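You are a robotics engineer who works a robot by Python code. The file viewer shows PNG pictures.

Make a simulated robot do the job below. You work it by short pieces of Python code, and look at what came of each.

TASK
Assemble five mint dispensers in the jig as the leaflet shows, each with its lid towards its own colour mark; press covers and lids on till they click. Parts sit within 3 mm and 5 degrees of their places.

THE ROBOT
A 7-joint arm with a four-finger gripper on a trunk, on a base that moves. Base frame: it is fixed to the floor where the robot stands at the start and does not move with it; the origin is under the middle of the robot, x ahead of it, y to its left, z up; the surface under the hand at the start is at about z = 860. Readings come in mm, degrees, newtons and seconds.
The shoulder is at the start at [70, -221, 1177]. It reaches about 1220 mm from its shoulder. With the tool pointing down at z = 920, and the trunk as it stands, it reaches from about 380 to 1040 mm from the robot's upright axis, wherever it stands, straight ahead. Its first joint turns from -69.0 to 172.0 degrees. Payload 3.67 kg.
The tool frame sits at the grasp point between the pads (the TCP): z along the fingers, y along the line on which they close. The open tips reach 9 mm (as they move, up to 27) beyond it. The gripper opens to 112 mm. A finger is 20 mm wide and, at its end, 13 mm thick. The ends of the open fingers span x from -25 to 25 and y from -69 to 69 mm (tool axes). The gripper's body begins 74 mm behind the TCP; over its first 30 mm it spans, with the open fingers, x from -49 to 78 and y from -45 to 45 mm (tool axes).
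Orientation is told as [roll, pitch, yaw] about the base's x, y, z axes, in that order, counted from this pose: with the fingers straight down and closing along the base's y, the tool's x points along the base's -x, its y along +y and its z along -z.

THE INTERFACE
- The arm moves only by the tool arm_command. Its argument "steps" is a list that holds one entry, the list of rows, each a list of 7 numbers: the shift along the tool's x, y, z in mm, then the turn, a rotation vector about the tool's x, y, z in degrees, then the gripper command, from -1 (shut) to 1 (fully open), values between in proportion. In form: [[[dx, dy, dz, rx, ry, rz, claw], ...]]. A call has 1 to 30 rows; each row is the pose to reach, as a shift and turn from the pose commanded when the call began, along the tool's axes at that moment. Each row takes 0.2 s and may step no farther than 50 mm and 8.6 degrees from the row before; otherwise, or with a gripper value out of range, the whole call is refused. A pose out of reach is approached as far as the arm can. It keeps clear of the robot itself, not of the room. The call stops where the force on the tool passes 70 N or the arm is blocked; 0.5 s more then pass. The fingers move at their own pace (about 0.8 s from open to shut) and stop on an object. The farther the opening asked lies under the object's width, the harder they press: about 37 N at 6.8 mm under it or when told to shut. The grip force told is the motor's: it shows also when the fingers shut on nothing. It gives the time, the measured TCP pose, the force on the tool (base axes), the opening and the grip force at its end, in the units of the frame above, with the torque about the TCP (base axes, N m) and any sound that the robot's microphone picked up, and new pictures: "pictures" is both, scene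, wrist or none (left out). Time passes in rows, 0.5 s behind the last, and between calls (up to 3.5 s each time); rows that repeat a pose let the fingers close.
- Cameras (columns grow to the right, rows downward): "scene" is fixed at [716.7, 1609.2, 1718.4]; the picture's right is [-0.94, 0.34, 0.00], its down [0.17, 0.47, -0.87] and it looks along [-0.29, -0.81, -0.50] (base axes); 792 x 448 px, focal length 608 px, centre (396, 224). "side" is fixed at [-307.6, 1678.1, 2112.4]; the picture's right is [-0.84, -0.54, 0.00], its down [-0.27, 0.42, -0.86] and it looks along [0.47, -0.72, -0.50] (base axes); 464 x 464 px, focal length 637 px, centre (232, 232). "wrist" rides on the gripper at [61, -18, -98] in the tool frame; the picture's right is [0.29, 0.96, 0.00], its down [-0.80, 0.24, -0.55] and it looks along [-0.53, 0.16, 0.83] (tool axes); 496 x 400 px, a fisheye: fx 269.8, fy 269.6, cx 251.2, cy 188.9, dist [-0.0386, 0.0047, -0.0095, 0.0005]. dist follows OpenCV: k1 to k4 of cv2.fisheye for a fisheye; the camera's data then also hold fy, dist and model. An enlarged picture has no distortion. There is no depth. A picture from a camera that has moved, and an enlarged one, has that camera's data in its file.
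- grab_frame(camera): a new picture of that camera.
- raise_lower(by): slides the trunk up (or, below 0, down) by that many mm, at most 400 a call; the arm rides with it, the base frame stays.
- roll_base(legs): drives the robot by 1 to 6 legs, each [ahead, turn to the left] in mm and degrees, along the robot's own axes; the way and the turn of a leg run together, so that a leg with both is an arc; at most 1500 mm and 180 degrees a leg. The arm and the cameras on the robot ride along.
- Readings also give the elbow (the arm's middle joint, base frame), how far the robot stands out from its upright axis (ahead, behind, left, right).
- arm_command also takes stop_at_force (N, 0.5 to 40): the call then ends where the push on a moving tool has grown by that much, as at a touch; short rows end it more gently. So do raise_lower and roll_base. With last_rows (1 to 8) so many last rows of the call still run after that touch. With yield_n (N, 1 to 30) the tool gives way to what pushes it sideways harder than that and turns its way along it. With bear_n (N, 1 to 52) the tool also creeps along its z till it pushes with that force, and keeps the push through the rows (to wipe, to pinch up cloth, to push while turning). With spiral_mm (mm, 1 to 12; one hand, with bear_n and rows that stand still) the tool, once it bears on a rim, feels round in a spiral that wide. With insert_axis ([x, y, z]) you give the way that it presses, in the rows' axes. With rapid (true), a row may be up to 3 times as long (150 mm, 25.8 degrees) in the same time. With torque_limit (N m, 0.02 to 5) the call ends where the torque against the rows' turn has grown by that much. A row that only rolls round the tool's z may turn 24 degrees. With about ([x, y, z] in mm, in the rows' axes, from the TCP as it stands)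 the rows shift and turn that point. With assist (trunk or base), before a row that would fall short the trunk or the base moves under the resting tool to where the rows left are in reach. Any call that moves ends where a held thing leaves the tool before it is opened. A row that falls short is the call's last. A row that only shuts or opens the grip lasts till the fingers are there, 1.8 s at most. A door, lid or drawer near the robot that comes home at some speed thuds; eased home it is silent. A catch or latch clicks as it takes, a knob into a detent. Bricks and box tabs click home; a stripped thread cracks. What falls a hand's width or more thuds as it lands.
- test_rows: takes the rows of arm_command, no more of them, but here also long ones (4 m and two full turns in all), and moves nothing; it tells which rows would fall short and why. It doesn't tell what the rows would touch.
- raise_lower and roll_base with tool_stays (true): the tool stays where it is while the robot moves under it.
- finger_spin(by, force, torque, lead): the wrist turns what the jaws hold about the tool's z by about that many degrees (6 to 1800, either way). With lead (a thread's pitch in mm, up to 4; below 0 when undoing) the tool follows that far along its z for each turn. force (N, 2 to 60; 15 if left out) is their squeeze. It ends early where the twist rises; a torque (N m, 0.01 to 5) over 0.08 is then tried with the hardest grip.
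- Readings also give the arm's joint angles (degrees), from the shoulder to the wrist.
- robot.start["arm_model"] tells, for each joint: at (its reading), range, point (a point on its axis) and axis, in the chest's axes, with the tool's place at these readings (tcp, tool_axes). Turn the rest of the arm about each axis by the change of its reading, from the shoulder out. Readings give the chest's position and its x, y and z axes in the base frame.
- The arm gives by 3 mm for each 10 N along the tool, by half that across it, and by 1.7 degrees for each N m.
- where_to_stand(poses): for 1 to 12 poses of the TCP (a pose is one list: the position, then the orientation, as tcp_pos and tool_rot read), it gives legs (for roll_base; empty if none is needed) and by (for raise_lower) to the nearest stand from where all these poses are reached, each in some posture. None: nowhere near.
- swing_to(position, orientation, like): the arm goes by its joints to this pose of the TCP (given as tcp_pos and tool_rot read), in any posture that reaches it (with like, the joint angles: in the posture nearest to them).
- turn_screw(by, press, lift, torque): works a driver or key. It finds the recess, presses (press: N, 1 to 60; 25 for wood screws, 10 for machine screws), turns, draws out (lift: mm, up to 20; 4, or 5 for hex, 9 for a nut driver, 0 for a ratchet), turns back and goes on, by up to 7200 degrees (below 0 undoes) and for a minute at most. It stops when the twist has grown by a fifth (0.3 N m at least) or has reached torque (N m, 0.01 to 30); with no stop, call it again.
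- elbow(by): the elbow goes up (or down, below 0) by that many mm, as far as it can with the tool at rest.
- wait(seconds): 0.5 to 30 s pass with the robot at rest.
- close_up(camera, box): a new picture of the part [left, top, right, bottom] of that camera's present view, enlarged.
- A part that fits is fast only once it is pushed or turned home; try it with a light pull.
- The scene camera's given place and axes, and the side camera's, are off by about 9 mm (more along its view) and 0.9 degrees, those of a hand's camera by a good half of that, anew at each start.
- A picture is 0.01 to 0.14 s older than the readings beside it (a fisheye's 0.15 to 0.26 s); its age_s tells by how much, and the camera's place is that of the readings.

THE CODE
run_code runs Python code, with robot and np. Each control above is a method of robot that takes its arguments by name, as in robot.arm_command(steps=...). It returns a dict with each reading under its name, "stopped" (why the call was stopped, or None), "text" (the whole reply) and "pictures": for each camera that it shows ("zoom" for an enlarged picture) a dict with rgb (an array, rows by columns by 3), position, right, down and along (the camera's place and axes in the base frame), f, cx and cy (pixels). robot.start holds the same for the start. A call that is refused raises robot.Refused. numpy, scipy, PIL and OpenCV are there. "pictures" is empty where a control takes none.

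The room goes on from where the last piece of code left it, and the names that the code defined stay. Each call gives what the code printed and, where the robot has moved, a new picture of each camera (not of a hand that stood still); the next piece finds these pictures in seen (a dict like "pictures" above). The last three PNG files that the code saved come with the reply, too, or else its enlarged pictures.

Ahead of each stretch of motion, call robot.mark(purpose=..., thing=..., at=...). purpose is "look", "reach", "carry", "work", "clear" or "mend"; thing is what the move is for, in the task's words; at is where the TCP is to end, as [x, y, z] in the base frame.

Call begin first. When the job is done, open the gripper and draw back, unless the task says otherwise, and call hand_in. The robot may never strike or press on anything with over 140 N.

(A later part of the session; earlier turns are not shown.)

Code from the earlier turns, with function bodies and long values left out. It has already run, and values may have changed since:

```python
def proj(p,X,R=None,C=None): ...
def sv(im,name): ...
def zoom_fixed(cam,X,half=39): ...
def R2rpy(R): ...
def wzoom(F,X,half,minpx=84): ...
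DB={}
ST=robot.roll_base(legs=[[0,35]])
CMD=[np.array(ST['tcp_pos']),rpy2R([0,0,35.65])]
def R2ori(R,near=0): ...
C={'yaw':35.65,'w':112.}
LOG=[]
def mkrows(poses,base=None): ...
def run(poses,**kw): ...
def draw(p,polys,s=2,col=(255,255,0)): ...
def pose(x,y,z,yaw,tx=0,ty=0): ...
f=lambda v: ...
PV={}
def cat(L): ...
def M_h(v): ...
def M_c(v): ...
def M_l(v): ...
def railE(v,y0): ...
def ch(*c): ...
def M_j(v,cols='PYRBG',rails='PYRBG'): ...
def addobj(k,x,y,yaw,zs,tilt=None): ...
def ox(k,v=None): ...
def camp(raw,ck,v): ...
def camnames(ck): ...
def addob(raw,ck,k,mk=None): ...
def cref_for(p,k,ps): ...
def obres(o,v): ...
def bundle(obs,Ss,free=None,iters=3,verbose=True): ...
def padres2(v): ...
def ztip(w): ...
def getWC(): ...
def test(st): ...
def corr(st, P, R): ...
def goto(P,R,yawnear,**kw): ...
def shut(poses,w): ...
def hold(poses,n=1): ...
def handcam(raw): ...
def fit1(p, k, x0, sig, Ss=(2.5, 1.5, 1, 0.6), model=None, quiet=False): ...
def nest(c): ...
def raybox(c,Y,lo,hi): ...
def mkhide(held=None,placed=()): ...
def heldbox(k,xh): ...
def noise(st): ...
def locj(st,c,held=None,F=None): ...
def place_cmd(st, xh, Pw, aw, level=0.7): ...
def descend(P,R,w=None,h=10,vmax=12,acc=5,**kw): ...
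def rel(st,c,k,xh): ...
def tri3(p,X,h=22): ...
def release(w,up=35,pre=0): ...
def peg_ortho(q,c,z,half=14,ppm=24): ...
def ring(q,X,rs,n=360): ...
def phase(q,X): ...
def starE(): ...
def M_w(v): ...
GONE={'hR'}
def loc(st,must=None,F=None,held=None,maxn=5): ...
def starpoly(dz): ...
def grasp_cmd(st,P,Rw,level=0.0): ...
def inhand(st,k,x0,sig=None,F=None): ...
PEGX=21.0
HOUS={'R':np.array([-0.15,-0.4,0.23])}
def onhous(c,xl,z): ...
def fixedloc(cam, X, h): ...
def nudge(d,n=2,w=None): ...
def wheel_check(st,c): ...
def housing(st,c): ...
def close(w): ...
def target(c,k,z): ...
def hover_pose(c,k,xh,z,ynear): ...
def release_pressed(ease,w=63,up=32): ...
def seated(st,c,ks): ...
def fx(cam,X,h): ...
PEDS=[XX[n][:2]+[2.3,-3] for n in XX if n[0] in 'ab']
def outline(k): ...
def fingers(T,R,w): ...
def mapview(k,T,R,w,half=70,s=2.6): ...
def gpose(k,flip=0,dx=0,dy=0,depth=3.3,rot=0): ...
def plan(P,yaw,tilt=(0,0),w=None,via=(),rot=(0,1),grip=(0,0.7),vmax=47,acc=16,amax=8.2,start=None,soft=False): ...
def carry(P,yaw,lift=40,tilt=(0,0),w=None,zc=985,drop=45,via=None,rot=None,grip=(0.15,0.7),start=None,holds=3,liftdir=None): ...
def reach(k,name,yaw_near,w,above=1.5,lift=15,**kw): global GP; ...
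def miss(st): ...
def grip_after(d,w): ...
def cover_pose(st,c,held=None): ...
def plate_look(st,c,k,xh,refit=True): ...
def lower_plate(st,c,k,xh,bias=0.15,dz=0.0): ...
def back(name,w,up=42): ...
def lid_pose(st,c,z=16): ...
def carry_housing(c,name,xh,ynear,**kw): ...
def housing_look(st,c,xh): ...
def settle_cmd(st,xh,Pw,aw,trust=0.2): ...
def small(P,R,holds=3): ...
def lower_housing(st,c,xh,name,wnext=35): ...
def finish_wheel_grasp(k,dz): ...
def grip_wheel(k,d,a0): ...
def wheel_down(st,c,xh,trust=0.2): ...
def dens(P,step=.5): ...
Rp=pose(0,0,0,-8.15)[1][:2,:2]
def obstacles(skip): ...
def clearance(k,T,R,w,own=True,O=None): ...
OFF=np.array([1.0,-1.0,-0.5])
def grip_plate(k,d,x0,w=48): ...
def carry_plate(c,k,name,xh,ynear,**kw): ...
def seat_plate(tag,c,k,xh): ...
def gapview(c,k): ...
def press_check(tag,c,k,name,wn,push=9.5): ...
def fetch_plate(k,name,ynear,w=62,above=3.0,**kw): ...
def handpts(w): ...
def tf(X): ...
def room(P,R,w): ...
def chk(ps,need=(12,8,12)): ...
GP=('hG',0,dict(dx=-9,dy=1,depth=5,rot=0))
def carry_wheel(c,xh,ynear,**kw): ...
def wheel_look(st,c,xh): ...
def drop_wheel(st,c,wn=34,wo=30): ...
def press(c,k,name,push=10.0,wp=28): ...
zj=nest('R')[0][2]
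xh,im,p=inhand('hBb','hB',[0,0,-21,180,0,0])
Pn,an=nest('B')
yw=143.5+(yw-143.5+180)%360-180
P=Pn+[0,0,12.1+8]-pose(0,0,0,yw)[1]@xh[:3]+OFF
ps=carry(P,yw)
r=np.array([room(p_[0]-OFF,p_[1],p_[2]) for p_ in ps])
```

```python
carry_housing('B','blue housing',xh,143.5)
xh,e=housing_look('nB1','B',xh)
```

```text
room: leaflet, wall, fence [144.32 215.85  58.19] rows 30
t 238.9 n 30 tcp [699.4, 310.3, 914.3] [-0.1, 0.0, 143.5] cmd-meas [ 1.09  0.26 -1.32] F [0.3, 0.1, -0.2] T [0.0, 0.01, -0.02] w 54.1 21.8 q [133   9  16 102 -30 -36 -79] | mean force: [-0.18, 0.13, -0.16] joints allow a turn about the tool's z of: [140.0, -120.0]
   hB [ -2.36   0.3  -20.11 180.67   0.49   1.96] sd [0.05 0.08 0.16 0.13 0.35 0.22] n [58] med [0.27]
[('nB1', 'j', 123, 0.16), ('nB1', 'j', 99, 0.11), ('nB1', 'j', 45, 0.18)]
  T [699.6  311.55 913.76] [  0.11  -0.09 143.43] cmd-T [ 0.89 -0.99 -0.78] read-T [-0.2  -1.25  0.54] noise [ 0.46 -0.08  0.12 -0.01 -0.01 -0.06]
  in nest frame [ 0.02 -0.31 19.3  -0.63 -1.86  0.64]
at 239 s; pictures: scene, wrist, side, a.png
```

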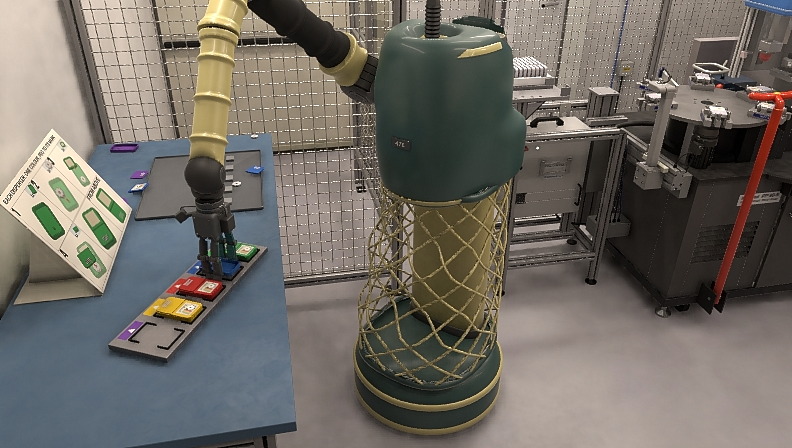

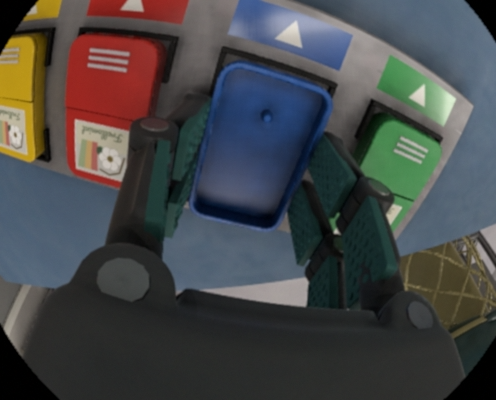

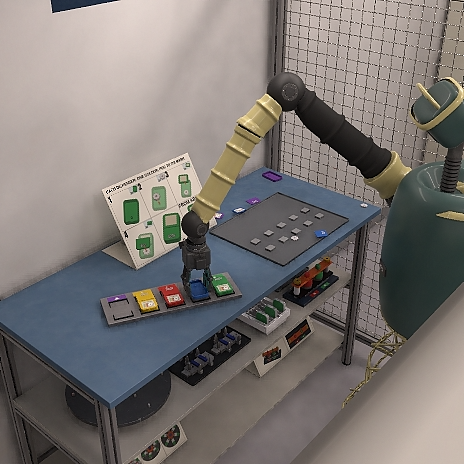

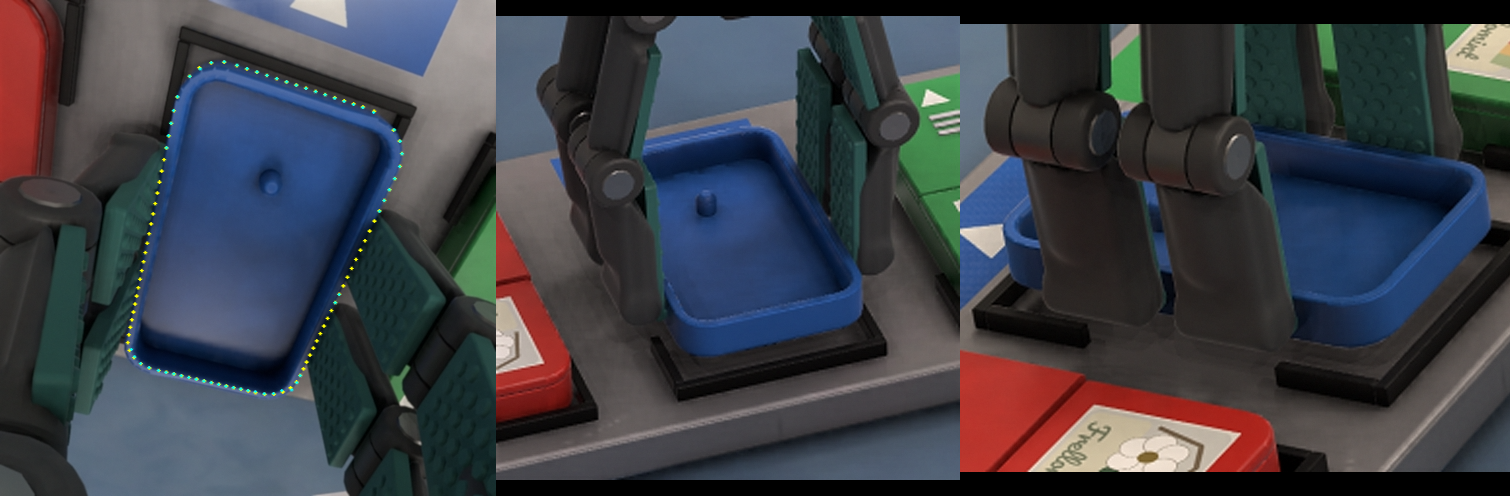

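```python
xh=np.array([-2.4,-0.04,-19.1,180.15,-0.1,0.4])
def housing_look(st,c,xh):
    x2,im,p=inhand(st,'h'+c,xh,[1,.3,1,1,1,1]); locj(st,c,heldbox('h',xh),DB[st]['F']); e=rel(st,c,'h'+c,xh)
    sv(tri3(p,nest(c)[0]+[0,0,10],20),'a.png'); return xh,e
e=rel('nB1','B','hB',xh)
Pn,an=nest('B'); P,R=settle_cmd('nB1',xh,Pn+[0,0,17.5],an,trust=.5); print(P-CMD[0]); run(small(P,R)); xh,e=housing_look('nB2','B',xh)
```

```text
in nest frame [ 0.07  0.02 20.31 -0.01 -0.31  0.11]
[ 0.07 -0.05 -2.79]
t 240.2 n 6 tcp [699.2, 311.3, 911.5] [-0.1, 0.0, 143.5] cmd-meas [ 1.36 -0.8  -1.31] F [-0.1, 0.5, -0.5] T [-0.02, 0.03, 0.02] w 54.1 21.5 q [133   8  15 102 -30 -36 -79] | mean force: [-0.08, 0.01, -0.09] joints allow a turn about the tool's z of: [140.0, -120.0]
   hB [ -2.3    0.29 -20.16 180.71   0.71   1.99] sd [0.05 0.08 0.16 0.14 0.35 0.22] n [58] med [0.29]
[('nB2', 'j', 118, 0.14), ('nB2', 'j', 98, 0.1), ('nB2', 'j', 44, 0.15)]
  T [698.64 311.72 910.61] [  0.15  -0.08 143.43] cmd-T [ 1.92 -1.22 -0.42] read-T [ 0.56 -0.42  0.89] noise [ 0.61  0.75  0.08  0.01 -0.01 -0.  ]
  in nest frame [-0.81 -0.42 17.16 -0.05 -0.32  0.11]
at 240 s; pictures: scene, wrist, side, a.png
```

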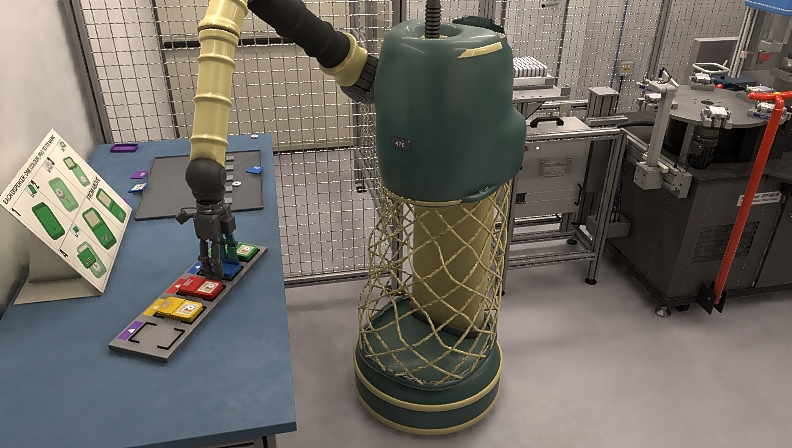

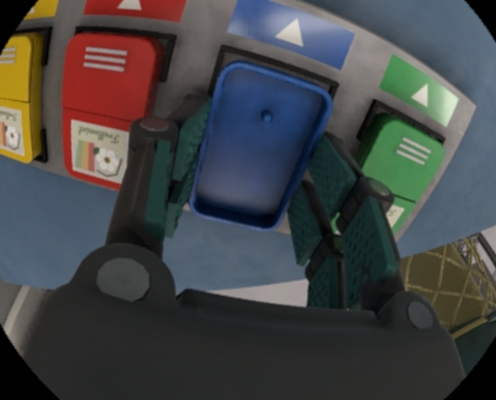

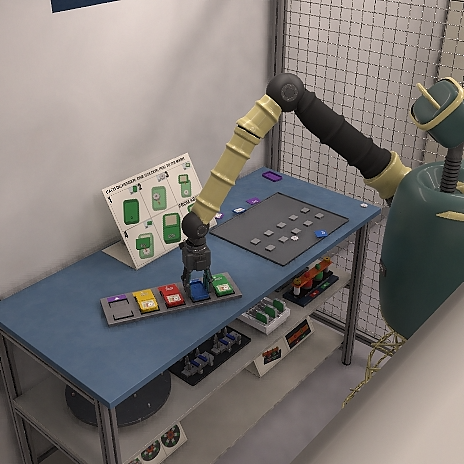

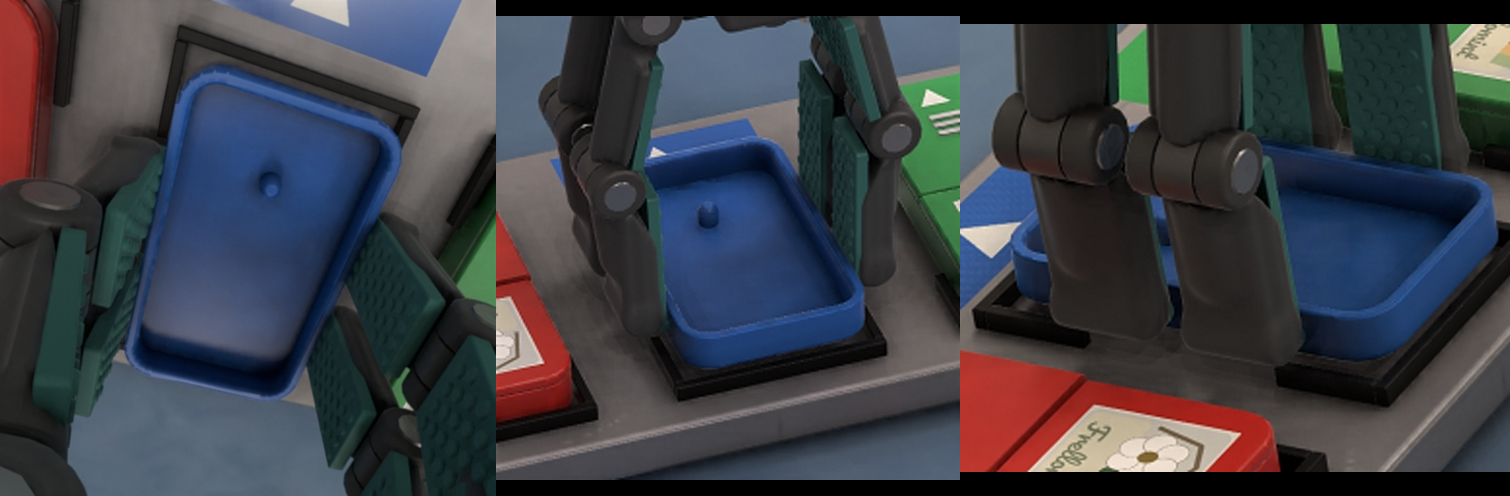

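```python
ok=lower_housing('nB2','B',xh,'blue housing'); print(ok,HOUS)
```

```text
t 241.7 n 7 tcp [698.8, 312.3, 907.4] [0.1, 0.0, 142.9] cmd-meas [ 2.48 -1.91 -3.08] F [-0.5, -1.0, 4.6] T [0.09, 0.03, 0.01] w 54.1 21.9 q [132   8  15 102 -30 -36 -78] | mean force: [-0.2, -0.18, 4.39] joints allow a turn about the tool's z of: [140.0, -120.0]
   hB [ -1.82   0.3  -20.2  180.94   1.13   2.5 ] sd [0.06 0.09 0.16 0.14 0.37 0.23] n [57] med [0.37]
[('nB2d', 'j', 117, 0.14), ('nB2d', 'j', 96, 0.1), ('nB2d', 'j', 47, 0.19)]
  T [699.66 311.43 906.04] [  0.13  -0.05 142.91] cmd-T [ 1.62 -1.04 -1.72] read-T [-0.86  0.87  1.36] noise [-0.22 -0.37  0.25 -0.02  0.01 -0.02]
  in nest frame [ 0.2  -0.07 12.6  -0.03 -0.35 -0.41]
t 244.3 n 7 tcp [700.5, 311.9, 937.7] [0.1, 0.0, 142.9] cmd-meas [ 0.78 -1.51 -1.38] F [-0.2, 0.4, 0.7] T [0.01, 0.01, -0.01] w 64.6 0.1 q [135   9  16 102 -29 -38 -79] | mean force: [0.03, 0.2, -0.17] joints allow a turn about the tool's z of: [140.0, -120.0]
[('nB2e', 'j', 155, 0.15), ('nB2e', 'j', 120, 0.12), ('nB2e', 'j', 43, 0.14)]
  T [700.52 311.98 936.54] [  0.13  -0.08 142.94] cmd-T [ 0.76 -1.59 -0.22] read-T [-0.02 -0.08  1.16] noise [-0.92  0.88 -0.28  0.03  0.02 -0.04]
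   hB [701.95 309.76 886.41 -36.99   0.15   0.03] sd [0.12 0.08 0.16 0.09 0.23 0.24] n [77] med [0.13]
  housing B [ 0.65 -0.01 -0.46] top 12.062354866257238
True {'R': array([ 0.5 ,  0.08, -0.16]), 'Y': array([-0.09,  0.16, -0.78]), 'G': array([-0.25, -0.31, -0.22]), 'B': array([ 0.65, -0.01, -0.46])}
at 244 s; pictures: scene, wrist, side, a.png
```

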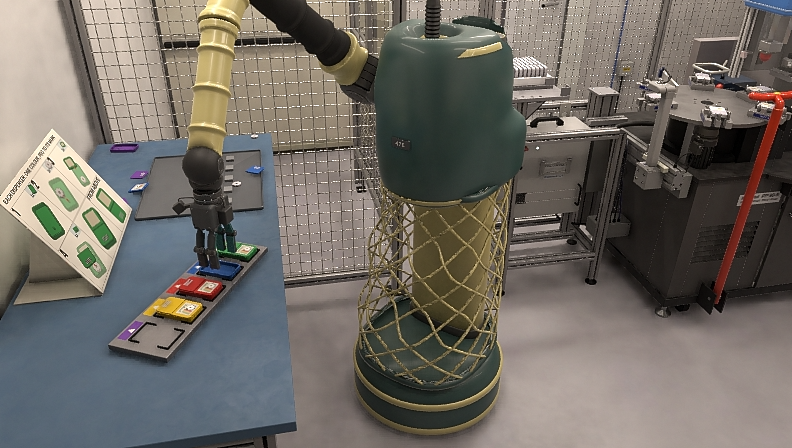

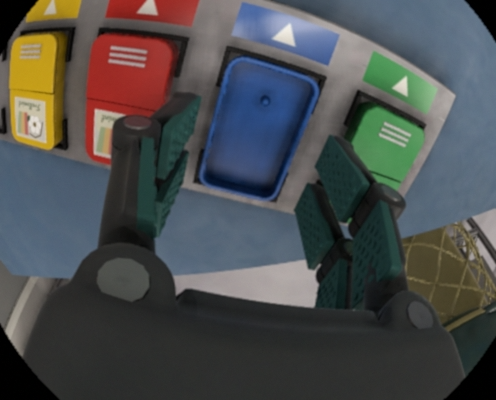

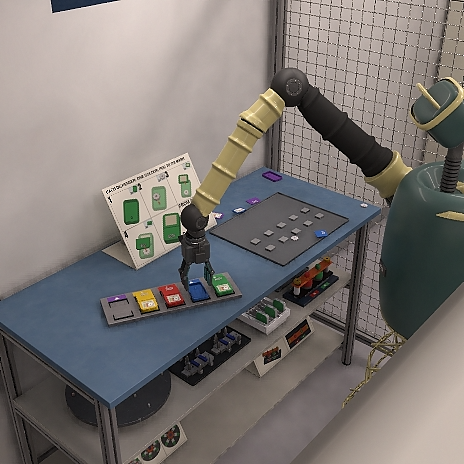

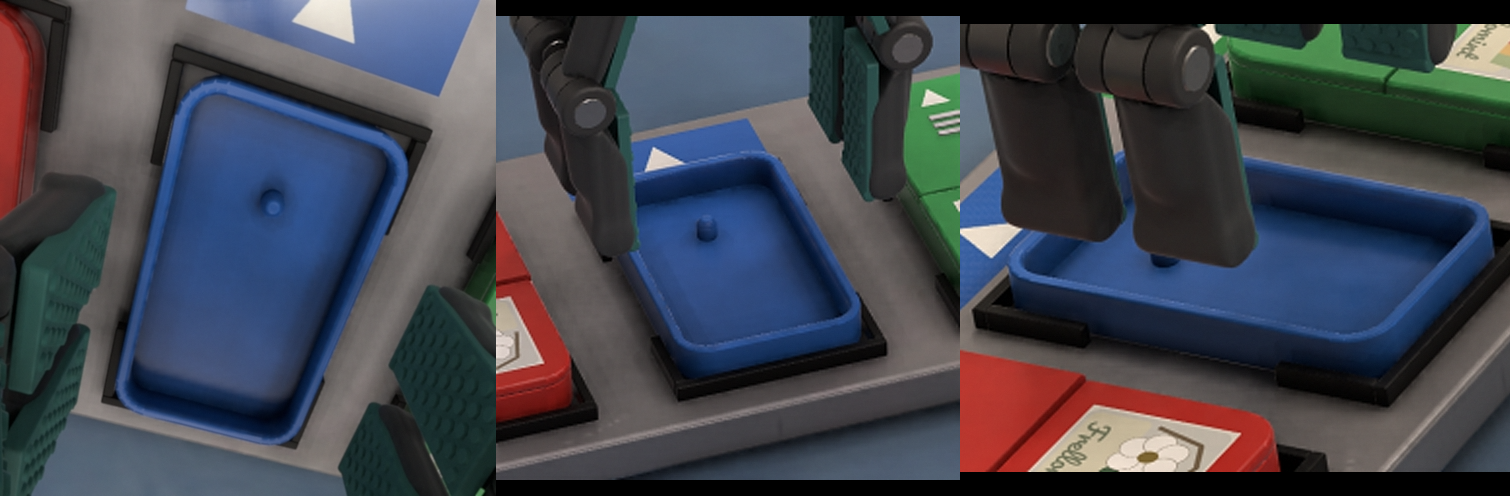

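```python
O=obstacles('w3'); res=[]
for rot in np.arange(22.5,360,45):
  for dr in(-6,-3,0,3,6):
    for dx in(12,14,16,18,19):
      for dy in(-2,-1,0,1,2):
        T,R=gpose('w3',0,depth=2.7,rot=rot+dr,dx=dx,dy=dy); c_=clearance('w3',T,R,33,O=O); res.append((min(c_.values()),rot,dr,dx,dy,R2ori(R,100)[0].round(1),c_))
res.sort(key=lambda r:-r[0])
for r in res[:14]: print(r)
ims=[]
for r in res[:1]+[x for x in res if x[1]!=res[0][1]][:1]:
    T,R=gpose('w3',0,depth=2.7,rot=r[1]+r[2],dx=r[3],dy=r[4]); ims.append(mapview('w3',T,R,33,s=4)); print(r)
sv(np.hstack(ims),'b.png'); print(np.array(PEDS))
X=ox('w3')[:3]; a=zoom_fixed('side',X,16); b=zoom_fixed('scene',X,14)
sv(np.hstack([a['rgb'][:448],b['rgb']]),'a.png')
```

```text
(2.9, np.float64(157.5), 3, 19, 0, np.float64(173.1), {'post': 2.9, 'w3': 2.9})
(2.7, np.float64(67.5), 6, 19, 0, np.float64(86.1), {'post': 3.0, 'w3': 2.7})
(2.7, np.float64(157.5), 0, 19, 0, np.float64(170.1), {'post': 2.7, 'w3': 3.1})
(2.2, np.float64(67.5), 3, 19, 0, np.float64(83.1), {'post': 2.2, 'w3': 2.9})
(2.1, np.float64(157.5), 0, 19, -1, np.float64(170.1), {'post': 2.6, 'w3': 2.1})
(2.1, np.float64(157.5), 0, 19, 1, np.float64(170.1), {'post': 2.7, 'w3': 2.1})
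(2.1, np.float64(202.5), 0, 12, -1, np.float64(215.1), {'post': 2.6, 'w3': 2.1})
(2.0, np.float64(67.5), 6, 18, 0, np.float64(86.1), {'post': 2.0, 'w3': 2.7})
(1.9, np.float64(67.5), 3, 19, -1, np.float64(83.1), {'post': 2.2, 'w3': 1.9})
(1.9, np.float64(67.5), 3, 19, 1, np.float64(83.1), {'post': 2.2, 'w3': 1.9})
(1.9, np.float64(157.5), 3, 18, -1, np.float64(173.1), {'post': 2.0, 'w3': 1.9})
(1.9, np.float64(157.5), 3, 18, 0, np.float64(173.1), {'post': 1.9, 'w3': 2.9})
(1.9, np.float64(157.5), 3, 18, 1, np.float64(173.1), {'post': 1.9, 'w3': 1.9})
(1.9, np.float64(157.5), 3, 19, -1, np.float64(173.1), {'post': 3.0, 'w3': 1.9})
(2.9, np.float64(157.5), 3, 19, 0, np.float64(173.1), {'post': 2.9, 'w3': 2.9})
(2.7, np.float64(67.5), 6, 19, 0, np.float64(86.1), {'post': 3.0, 'w3': 2.7})
[[ 667.25 -397.68]
 [ 678.53 -318.27]
 [ 689.59 -239.87]
 [ 700.89 -160.35]
 [ 711.95  -80.7 ]
 [ 597.97 -388.09]
 [ 609.38 -308.46]
 [ 620.29 -229.24]
 [ 631.61 -150.02]
 [ 642.44  -70.5 ]]
at 244 s; pictures: b.png, a.png
```

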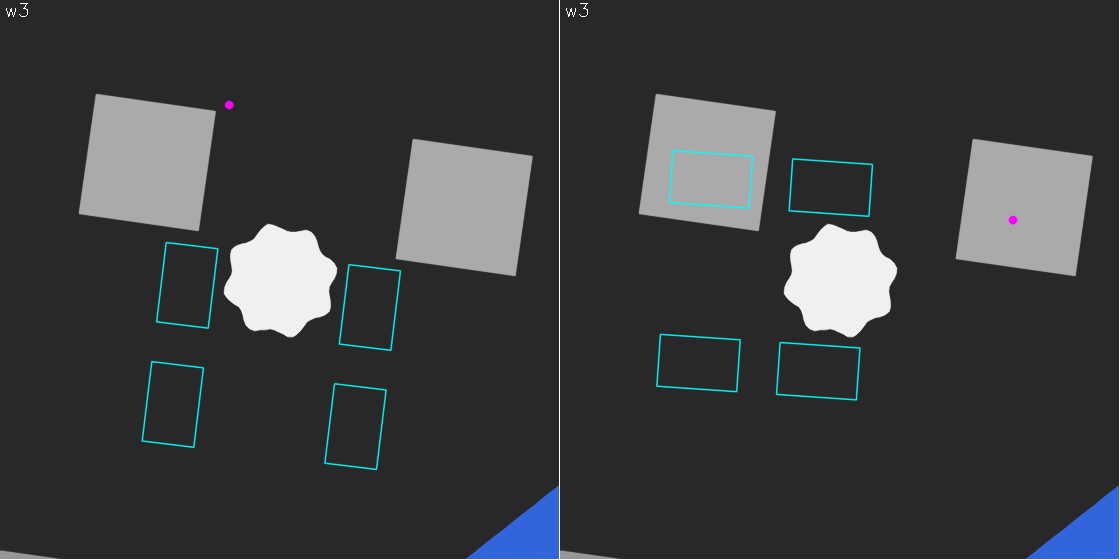

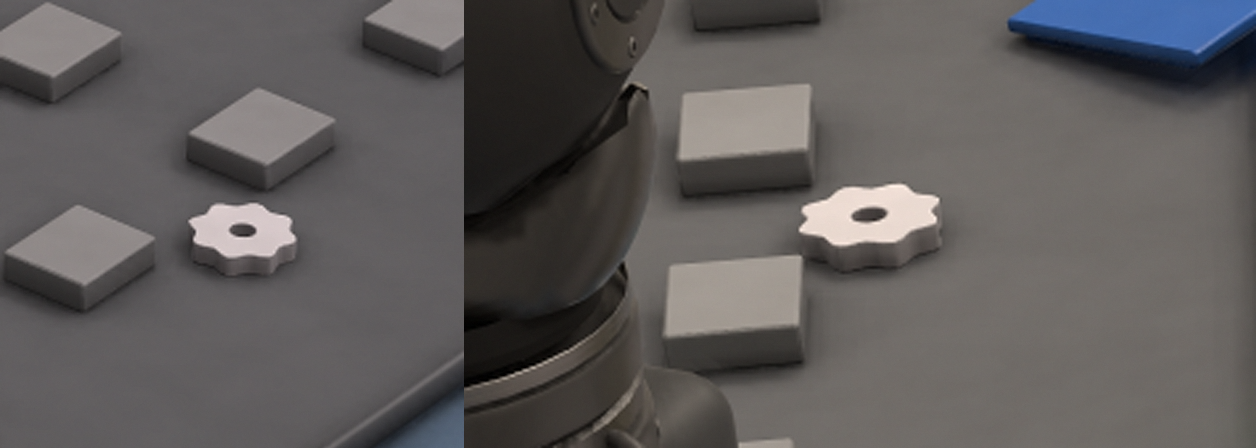

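```python
g_=np.array([(a,b) for a in np.arange(-15,15.1,1.5) for b in np.arange(-15,15.1,1.5)])
O=[o for o in obstacles('w3') if o[0]!='post']+[('post',np.c_[p_+g_@Rp.T,np.full(len(g_),872.)]) for p_ in PEDS[7:9]]
res=[]
for rot in np.arange(0,180,45):
  for dr in range(-14,15,2):
    for dx in(-2,-1,0,1,2):
      for w_ in(29,31):
        T,R=gpose('w3',0,depth=2.7,rot=rot+dr,dx=dx); c_=clearance('w3',T,R,w_,O=O); res.append((min(c_.values()),rot,dr,dx,w_,R2ori(R,100)[0].round(1),c_))
res.sort(key=lambda r:-r[0])
for r in res[:8]: print(r)
res2=[]
for rot in(157.5,202.5):
  for dr in range(-10,11,2):
    for dx in(11,12,13,14,15,16,17,18):
        T,R=gpose('w3',0,depth=2.7,rot=rot+dr,dx=dx); c_=clearance('w3',T,R,33,O=O); res2.append((min(c_.values()),rot,dr,dx,33,R2ori(R,100)[0].round(1),c_))
res2.sort(key=lambda r:-r[0])
for r in res2[:14]: print(r)
ims=[]
for r in (res[0],res2[0],[x for x in res2 if x[1]==202.5 and x[2]==0 and x[3]==12][0]):
    T,R=gpose('w3',0,depth=2.7,rot=r[1]+r[2],dx=r[3]); ims.append(mapview('w3',T,R,r[4],s=3.6)); print(r)
sv(np.hstack(ims),'b.png')
```

```text
(0.3, np.int64(135), -10, 2, 29, np.float64(137.6), {'post': 0.3, 'w3': 0.6})
(0.0, np.int64(0), 14, -2, 31, np.float64(26.6), {'post': 0.0, 'w3': 1.6})
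(-0.0, np.int64(135), -8, 2, 29, np.float64(139.6), {'post': -0.0, 'w3': 0.9})
(-0.0, np.int64(135), -8, 2, 31, np.float64(139.6), {'post': -0.0, 'w3': 1.6})
(-0.1, np.int64(135), -10, 2, 31, np.float64(137.6), {'post': -0.1, 'w3': 1.5})
(-0.2, np.int64(135), -12, 2, 29, np.float64(135.6), {'post': -0.2, 'w3': 0.5})
(-0.4, np.int64(45), 14, 1, 31, np.float64(71.6), {'post': -0.4, 'w3': 1.7})
(-0.4, np.int64(135), -10, 1, 29, np.float64(137.6), {'post': -0.4, 'w3': 1.0})
(2.5, 157.5, 2, 18, 33, np.float64(172.1), {'post': 2.5, 'w3': 3.0})
(2.1, 202.5, -2, 11, 33, np.float64(213.1), {'post': 2.1, 'w3': 3.0})
(2.0, 202.5, 0, 12, 33, np.float64(215.1), {'post': 2.0, 'w3': 3.1})
(1.7, 157.5, 0, 18, 33, np.float64(170.1), {'post': 1.7, 'w3': 3.1})
(1.7, 202.5, 2, 13, 33, np.float64(217.1), {'post': 1.7, 'w3': 3.0})
(1.6, 202.5, -4, 11, 33, np.float64(211.1), {'post': 1.6, 'w3': 2.9})
(1.5, 157.5, 2, 17, 33, np.float64(172.1), {'post': 1.5, 'w3': 3.0})
(1.5, 157.5, 4, 18, 33, np.float64(174.1), {'post': 1.5, 'w3': 2.9})
(1.4, 202.5, -2, 12, 33, np.float64(213.1), {'post': 1.4, 'w3': 3.0})
(1.3, 202.5, 0, 11, 33, np.float64(215.1), {'post': 1.3, 'w3': 3.1})
(1.2, 202.5, 0, 13, 33, np.float64(215.1), {'post': 1.2, 'w3': 3.1})
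(1.1, 202.5, -6, 11, 33, np.float64(209.1), {'post': 1.1, 'w3': 2.7})
(1.1, 202.5, 4, 14, 33, np.float64(219.1), {'post': 1.1, 'w3': 2.9})
(1.0, 202.5, -4, 12, 33, np.float64(211.1), {'post': 1.0, 'w3': 2.9})
(0.3, np.int64(135), -10, 2, 29, np.float64(137.6), {'post': 0.3, 'w3': 0.6})
(2.5, 157.5, 2, 18, 33, np.float64(172.1), {'post': 2.5, 'w3': 3.0})
(2.0, 202.5, 0, 12, 33, np.float64(215.1), {'post': 2.0, 'w3': 3.1})
at 244 s; pictures: b.png
```

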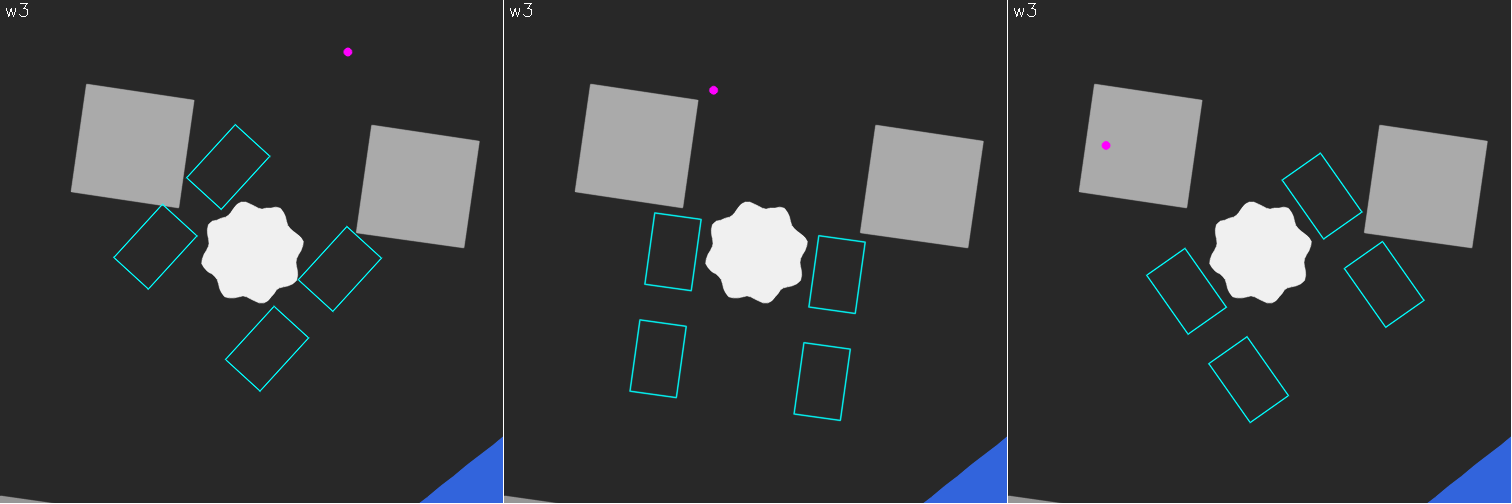

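```python
reach('w3','wheel',170,33,above=9.5,depth=2.7,rot=158.5,dx=18)
d,p=miss('w3a'); F=DB['w3a']['F']
pz=wzoom(F,ox('w3')[:3]+[12,-4,0],50); q=camp(pz,'w3a',PV)
sq=np.array([(15,15),(15,-15),(-15,-15),(-15,15),(15,15)])@Rp.T
Tg,Rg=gpose(GP[0],GP[1],**GP[2])
im=draw(q,[np.c_[p_+sq,np.full(5,872.)] for p_ in PEDS[7:9]]+[np.vstack([f,f[:1]]) for f in fingers(Tg,Rg,33)],1)
p2=dict(pz); p2['rgb']=im; sv(im,'b.png'); sv(tri3(p,ox('w3')[:3]+[0,0,5],15),'a.png')
```

```text
grasp [ 584.26 -180.53  892.25] 171.09039638929482 [0. 0.]
  room: leaflet, wall, fence [221.6  397.71 449.37] rows 20
t 248.4 n 20 tcp [584.1, -180.5, 902.1] [-0.2, 0.0, 171.0] cmd-meas [ 1.16 -1.03 -0.85] F [0.6, 0.1, -0.5] T [0.01, -0.02, 0.03] w 33.0 0.1 q [ 160   28  -35  141  -59  -12 -120] | mean force: [0.08, 0.29, -0.11] joints allow a turn about the tool's z of: [360.0, -70.0]
[('w3a', 'w3', 69, 0.59)]
  T [ 583.25 -181.39  901.46] [ -0.11  -0.13 171.03] cmd-T [ 2.01 -0.14 -0.21] read-T [0.85 0.89 0.64] noise [-0.81 -0.94  0.56 -0.03  0.03 -0.  ] sd [0.17 0.17 0.23]
  miss (hand axes) [-0.87 -0.95 -9.21] rot [0.11 0.13 0.23]
   w3 [ 602.08 -183.3   868.16   12.8     0.19   -0.2 ] sd [0.11 0.04 0.34 0.23 0.65 0.64] n [70] med [0.65]
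  free fit - map [ 0.04  0.01  0.1   0.04  0.19 -0.2 ]
at 248 s; pictures: scene, wrist, side, b.png, a.png
```

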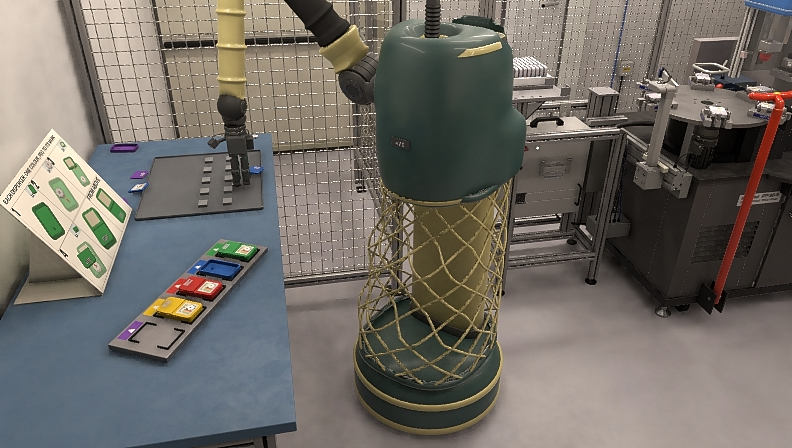

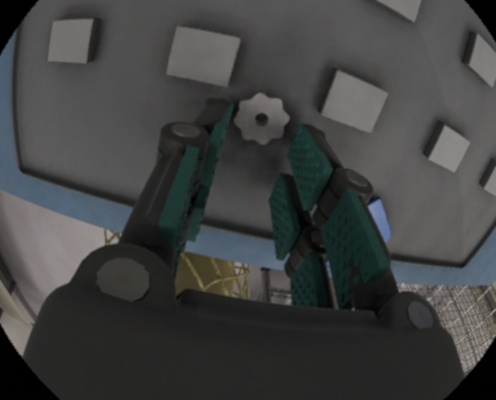

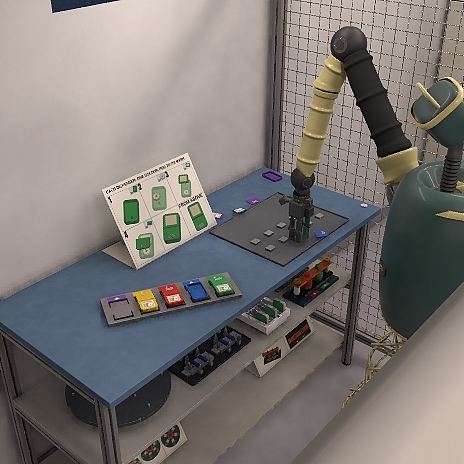

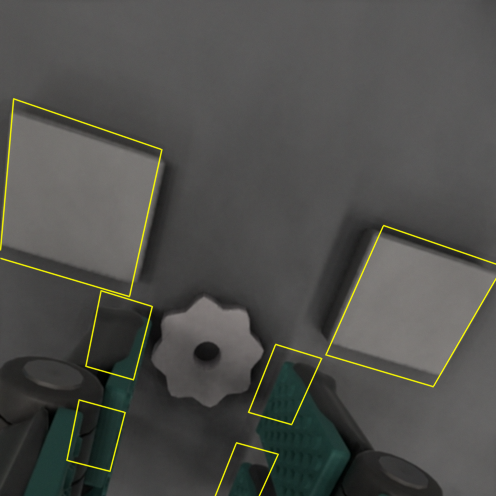

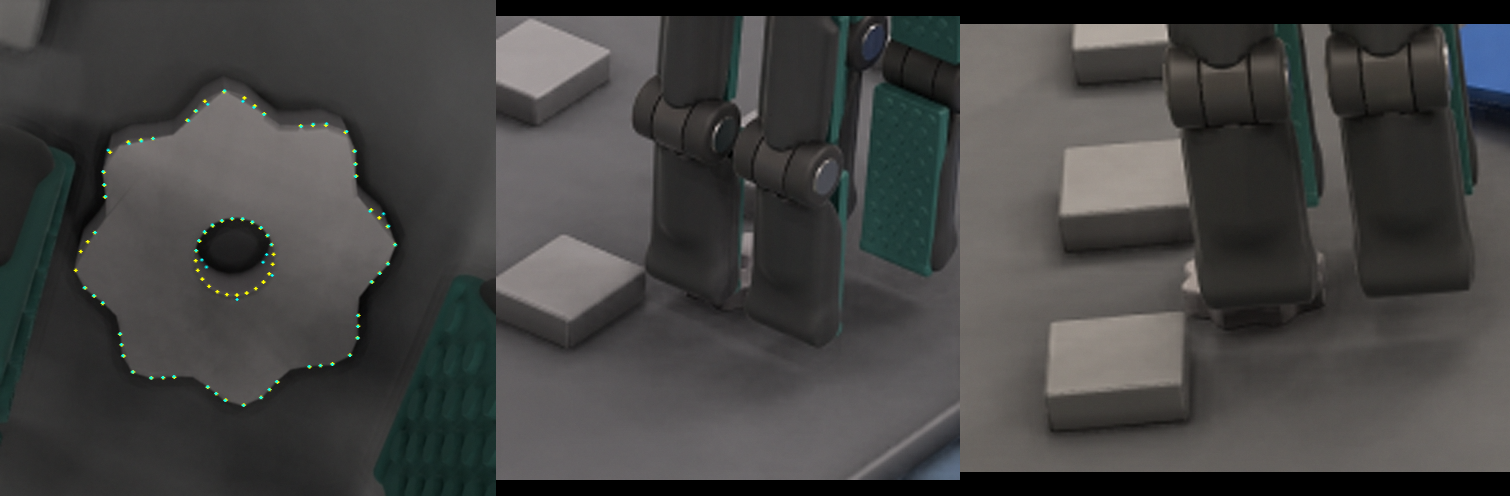

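```python
GP[2]['dx']=17.0; GP[2]['rot']=157.8
Tg,Rg=gpose(GP[0],GP[1],**GP[2]); T,Rt=test('w3a'); d=Tg-T
P=CMD[0]+np.r_[(d[:2]+(Tg+OFF-CMD[0])[:2])/2,-9.4]; print(P-CMD[0]); C['yaw']=R2ori(Rg,171)[0]
run(small(P,Rg)); d,p=miss('w3b')
if np.linalg.norm(d)<1.8 and abs(ST['force'][2])<2:
    run(grip_after([0,0,d[2]] if abs(d[2])>.6 else [0,0,0],22)); GONE.add('w3')
    xh,im,p=inhand('w3c','w3',[-17,0,-24.2,-157.5,0,0],[.7,.3,1,4,1,1]); p=dict(p); p['rgb']=im
sv(tri3(p,ox('w3')[:3]+[0,0,5],13),'a.png')
```

```text
[ 1.52  0.43 -9.4 ]
t 249.7 n 6 tcp [585.4, -179.9, 891.7] [0.1, -0.1, 170.7] cmd-meas [ 1.38 -1.2   0.15] F [0.6, 0.3, -1.4] T [0.03, -0.03, -0.01] w 33.0 0.0 q [ 158   28  -34  141  -59  -10 -119] | mean force: [0.1, -0.3, -0.07] joints allow a turn about the tool's z of: [360.0, -70.0]
[('w3b', 'w3', 72, 0.59)]
  T [ 585.55 -180.38  892.79] [  0.34  -0.12 170.51] cmd-T [ 1.23 -0.72 -0.94] read-T [-0.15  0.48 -1.09] noise [ 0.78 -0.54 -0.75 -0.01 -0.02  0.  ] sd [0.16 0.16 0.21]
  miss (hand axes) [ 0.25  0.2  -0.54] rot [-0.34  0.12  0.07]
   w3 [ 602.1  -183.29  868.22   12.83   -0.11   -0.33] sd [0.11 0.04 0.31 0.23 0.58 0.57] n [70] med [0.62]
  free fit - map [ 0.05  0.02  0.17  0.05 -0.11 -0.33]
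t 250.6 n 1 tcp [585.7, -180.4, 892.2] [0.1, -0.1, 170.7] cmd-meas [ 1.08 -0.7  -0.35] F [0.1, 0.8, 0.7] T [0.01, -0.03, -0.01] w 26.5 21.3 q [ 158   28  -34  141  -59  -10 -119] | mean force: [-0.11, -0.16, 0.58] joints allow a turn about the tool's z of: [360.0, -70.0]
   w3 [ -17.11   -0.06  -24.57 -157.69   -0.54    0.04] sd [0.12 0.07 0.38 0.23 0.56 0.6 ] n [50] med [0.73]
at 251 s; pictures: scene, wrist, side, a.png
```

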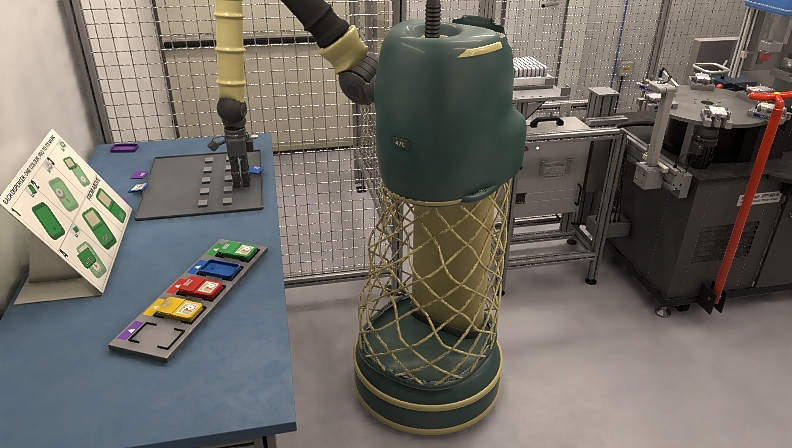

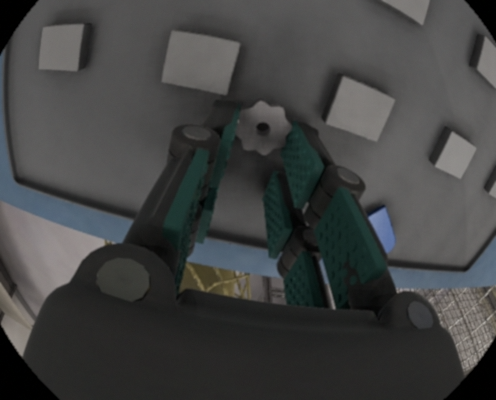

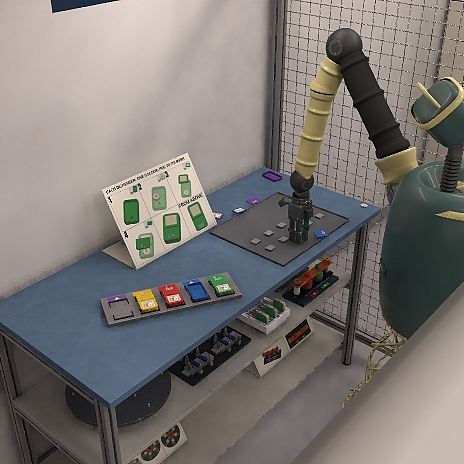

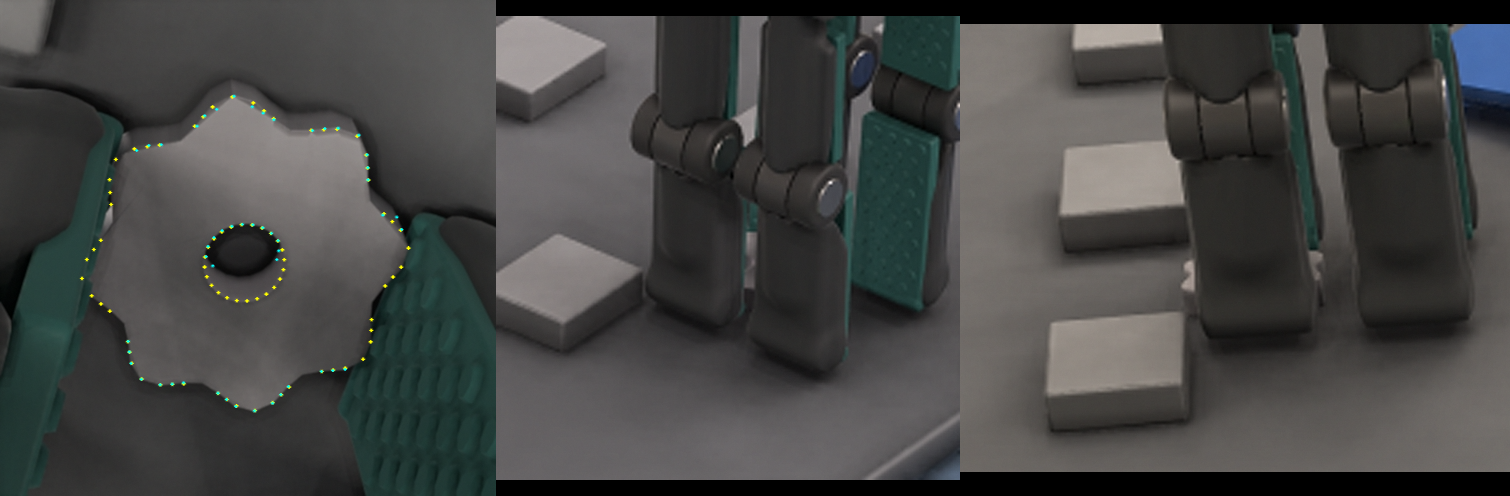

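```python
carry_wheel('B',xh,120)
d,p2=wheel_look('wB1','B',xh); sv(tri3(p2,onhous('B',PEGX,14)[0],14),'b.png')
uvh=proj(handcam(DB['w3c']['F']),xh[:3]); print(uvh)
```

```text
room: leaflet, wall, fence [207.43 398.68 450.02] rows 20
t 254.7 n 20 tcp [711.1, 312.5, 919.4] [0.1, 0.2, 120.8] cmd-meas [-0.01 -1.84 -1.06] F [-0.3, 0.0, 0.0] T [0.01, -0.02, 0.01] w 26.5 21.6 q [135   1   8 101 -11 -34 -71] | mean force: [-0.13, 0.02, -0.06] joints allow a turn about the tool's z of: [100.0, -140.0]
[('wB1', 'j', 193, 0.22), ('wB1', 'j', 99, 0.19), ('wB1', 'j', 39, 0.08)]
  T [710.04 311.16 918.74] [  0.08   0.04 120.69] cmd-T [ 1.05 -0.49 -0.4 ] read-T [1.06 1.34 0.66] noise [ 0.74 -0.28 -0.24  0.01 -0.04  0.04]
  in nest frame [22.12 -0.69 19.84  0.4  -0.25 -0.47]
  peg - hole [-0.47  0.52 -5.14]
[263.25 129.22]
at 255 s; pictures: scene, wrist, side, b.png
```

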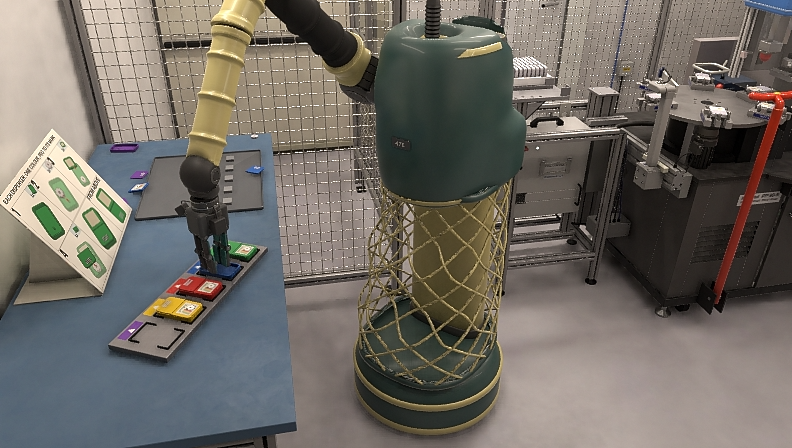

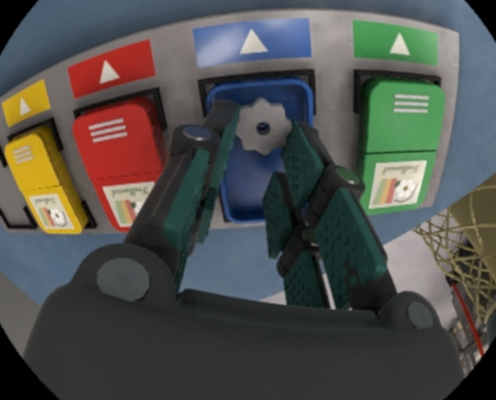

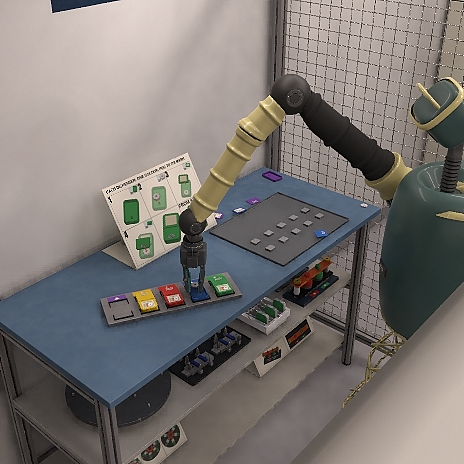

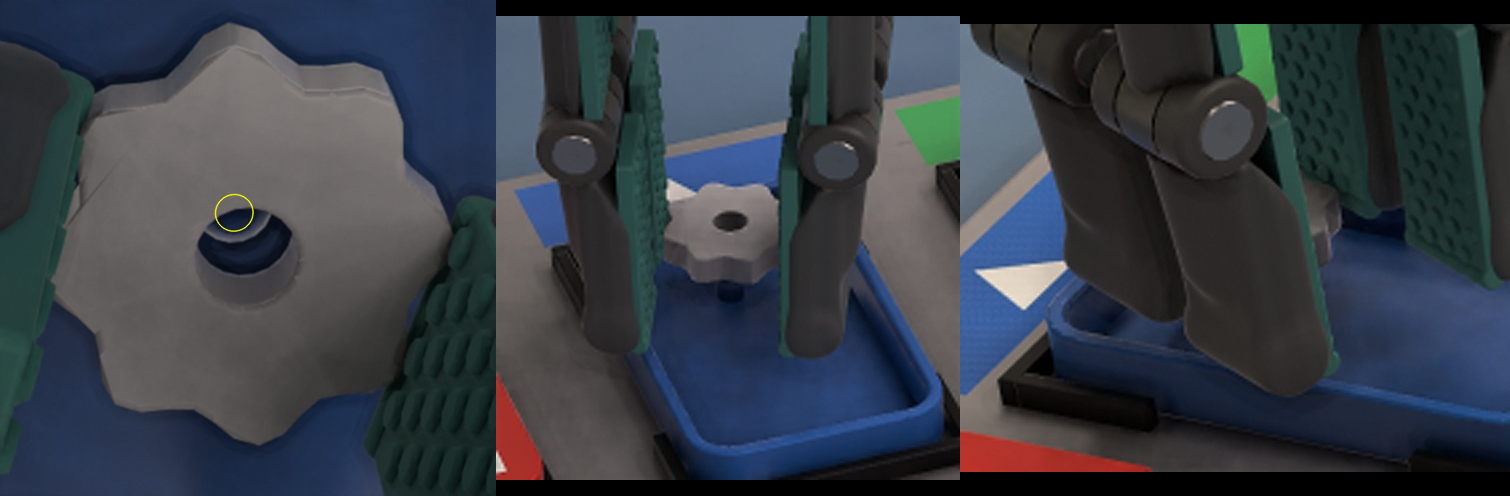

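```python
wheel_down('wB1','B',xh,trust=0.4); d,p2=wheel_look('wB2','B',xh); sv(tri3(p2,onhous('B',PEGX,14)[0],14),'b.png')
if np.linalg.norm(d[:2])<1.1 and d[2]>-2.1: h=drop_wheel('wB4','B',45,33); print(h)
```

```text
shift [-0.01  0.3  -4.29]
t 256.0 n 6 tcp [709.0, 312.0, 916.0] [0.1, 0.2, 120.8] cmd-meas [ 2.08 -1.03 -1.95] F [-0.1, -0.3, 0.0] T [-0.01, 0.01, 0.01] w 26.5 21.5 q [134   1   8 101 -11 -34 -71] | mean force: [-0.27, 0.02, -0.18] joints allow a turn about the tool's z of: [100.0, -140.0]
[('wB2', 'j', 189, 0.22), ('wB2', 'j', 93, 0.17), ('wB2', 'j', 37, 0.07)]
  T [709.81 312.31 914.43] [  0.05   0.03 120.7 ] cmd-T [ 1.27 -1.34 -0.37] read-T [-0.81 -0.31  1.57] noise [-0.03  0.03 -0.16  0.   -0.01  0.02]
  in nest frame [21.25  0.11 15.52  0.43 -0.25 -0.46]
  peg - hole [ 0.4  -0.29 -0.82]
t 257.8 n 7 tcp [711.0, 310.1, 948.4] [0.1, 0.2, 120.8] cmd-meas [ 0.08  0.87 -2.35] F [-0.7, -0.7, -0.8] T [-0.01, -0.01, 0.0] w 44.5 0.0 q [137   2   8 101 -11 -37 -71] | joints allow a turn about the tool's z of: [90.0, -140.0]
[('wB4', 'j', 242, 0.19), ('wB4', 'j', 125, 0.17), ('wB4', 'j', 42, 0.25)]
  T [710.2  311.52 946.06] [  0.02  -0.02 120.67] cmd-T [ 0.88 -0.56 -0.01] read-T [ 0.8  -1.42  2.34] noise [-0.45 -0.68 -0.17 -0.01  0.01  0.01]
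   w1 [718.92 297.34 882.51   9.54  -0.3   -0.27] sd [0.1  0.07 0.42 0.24 0.79 0.78] n [80] med [0.45]
  wheel in nest [21.68  0.1   8.17]
   hB [702.09 309.87 886.35 -37.05   0.1    0.1 ] sd [0.14 0.12 0.19 0.11 0.26 0.27] n [46] med [0.14]
  housing B [ 0.7   0.16 -0.52] top 12.004976782217682
[ 0.7   0.16 -0.52]
at 258 s; pictures: scene, wrist, side, b.png, a.png
```

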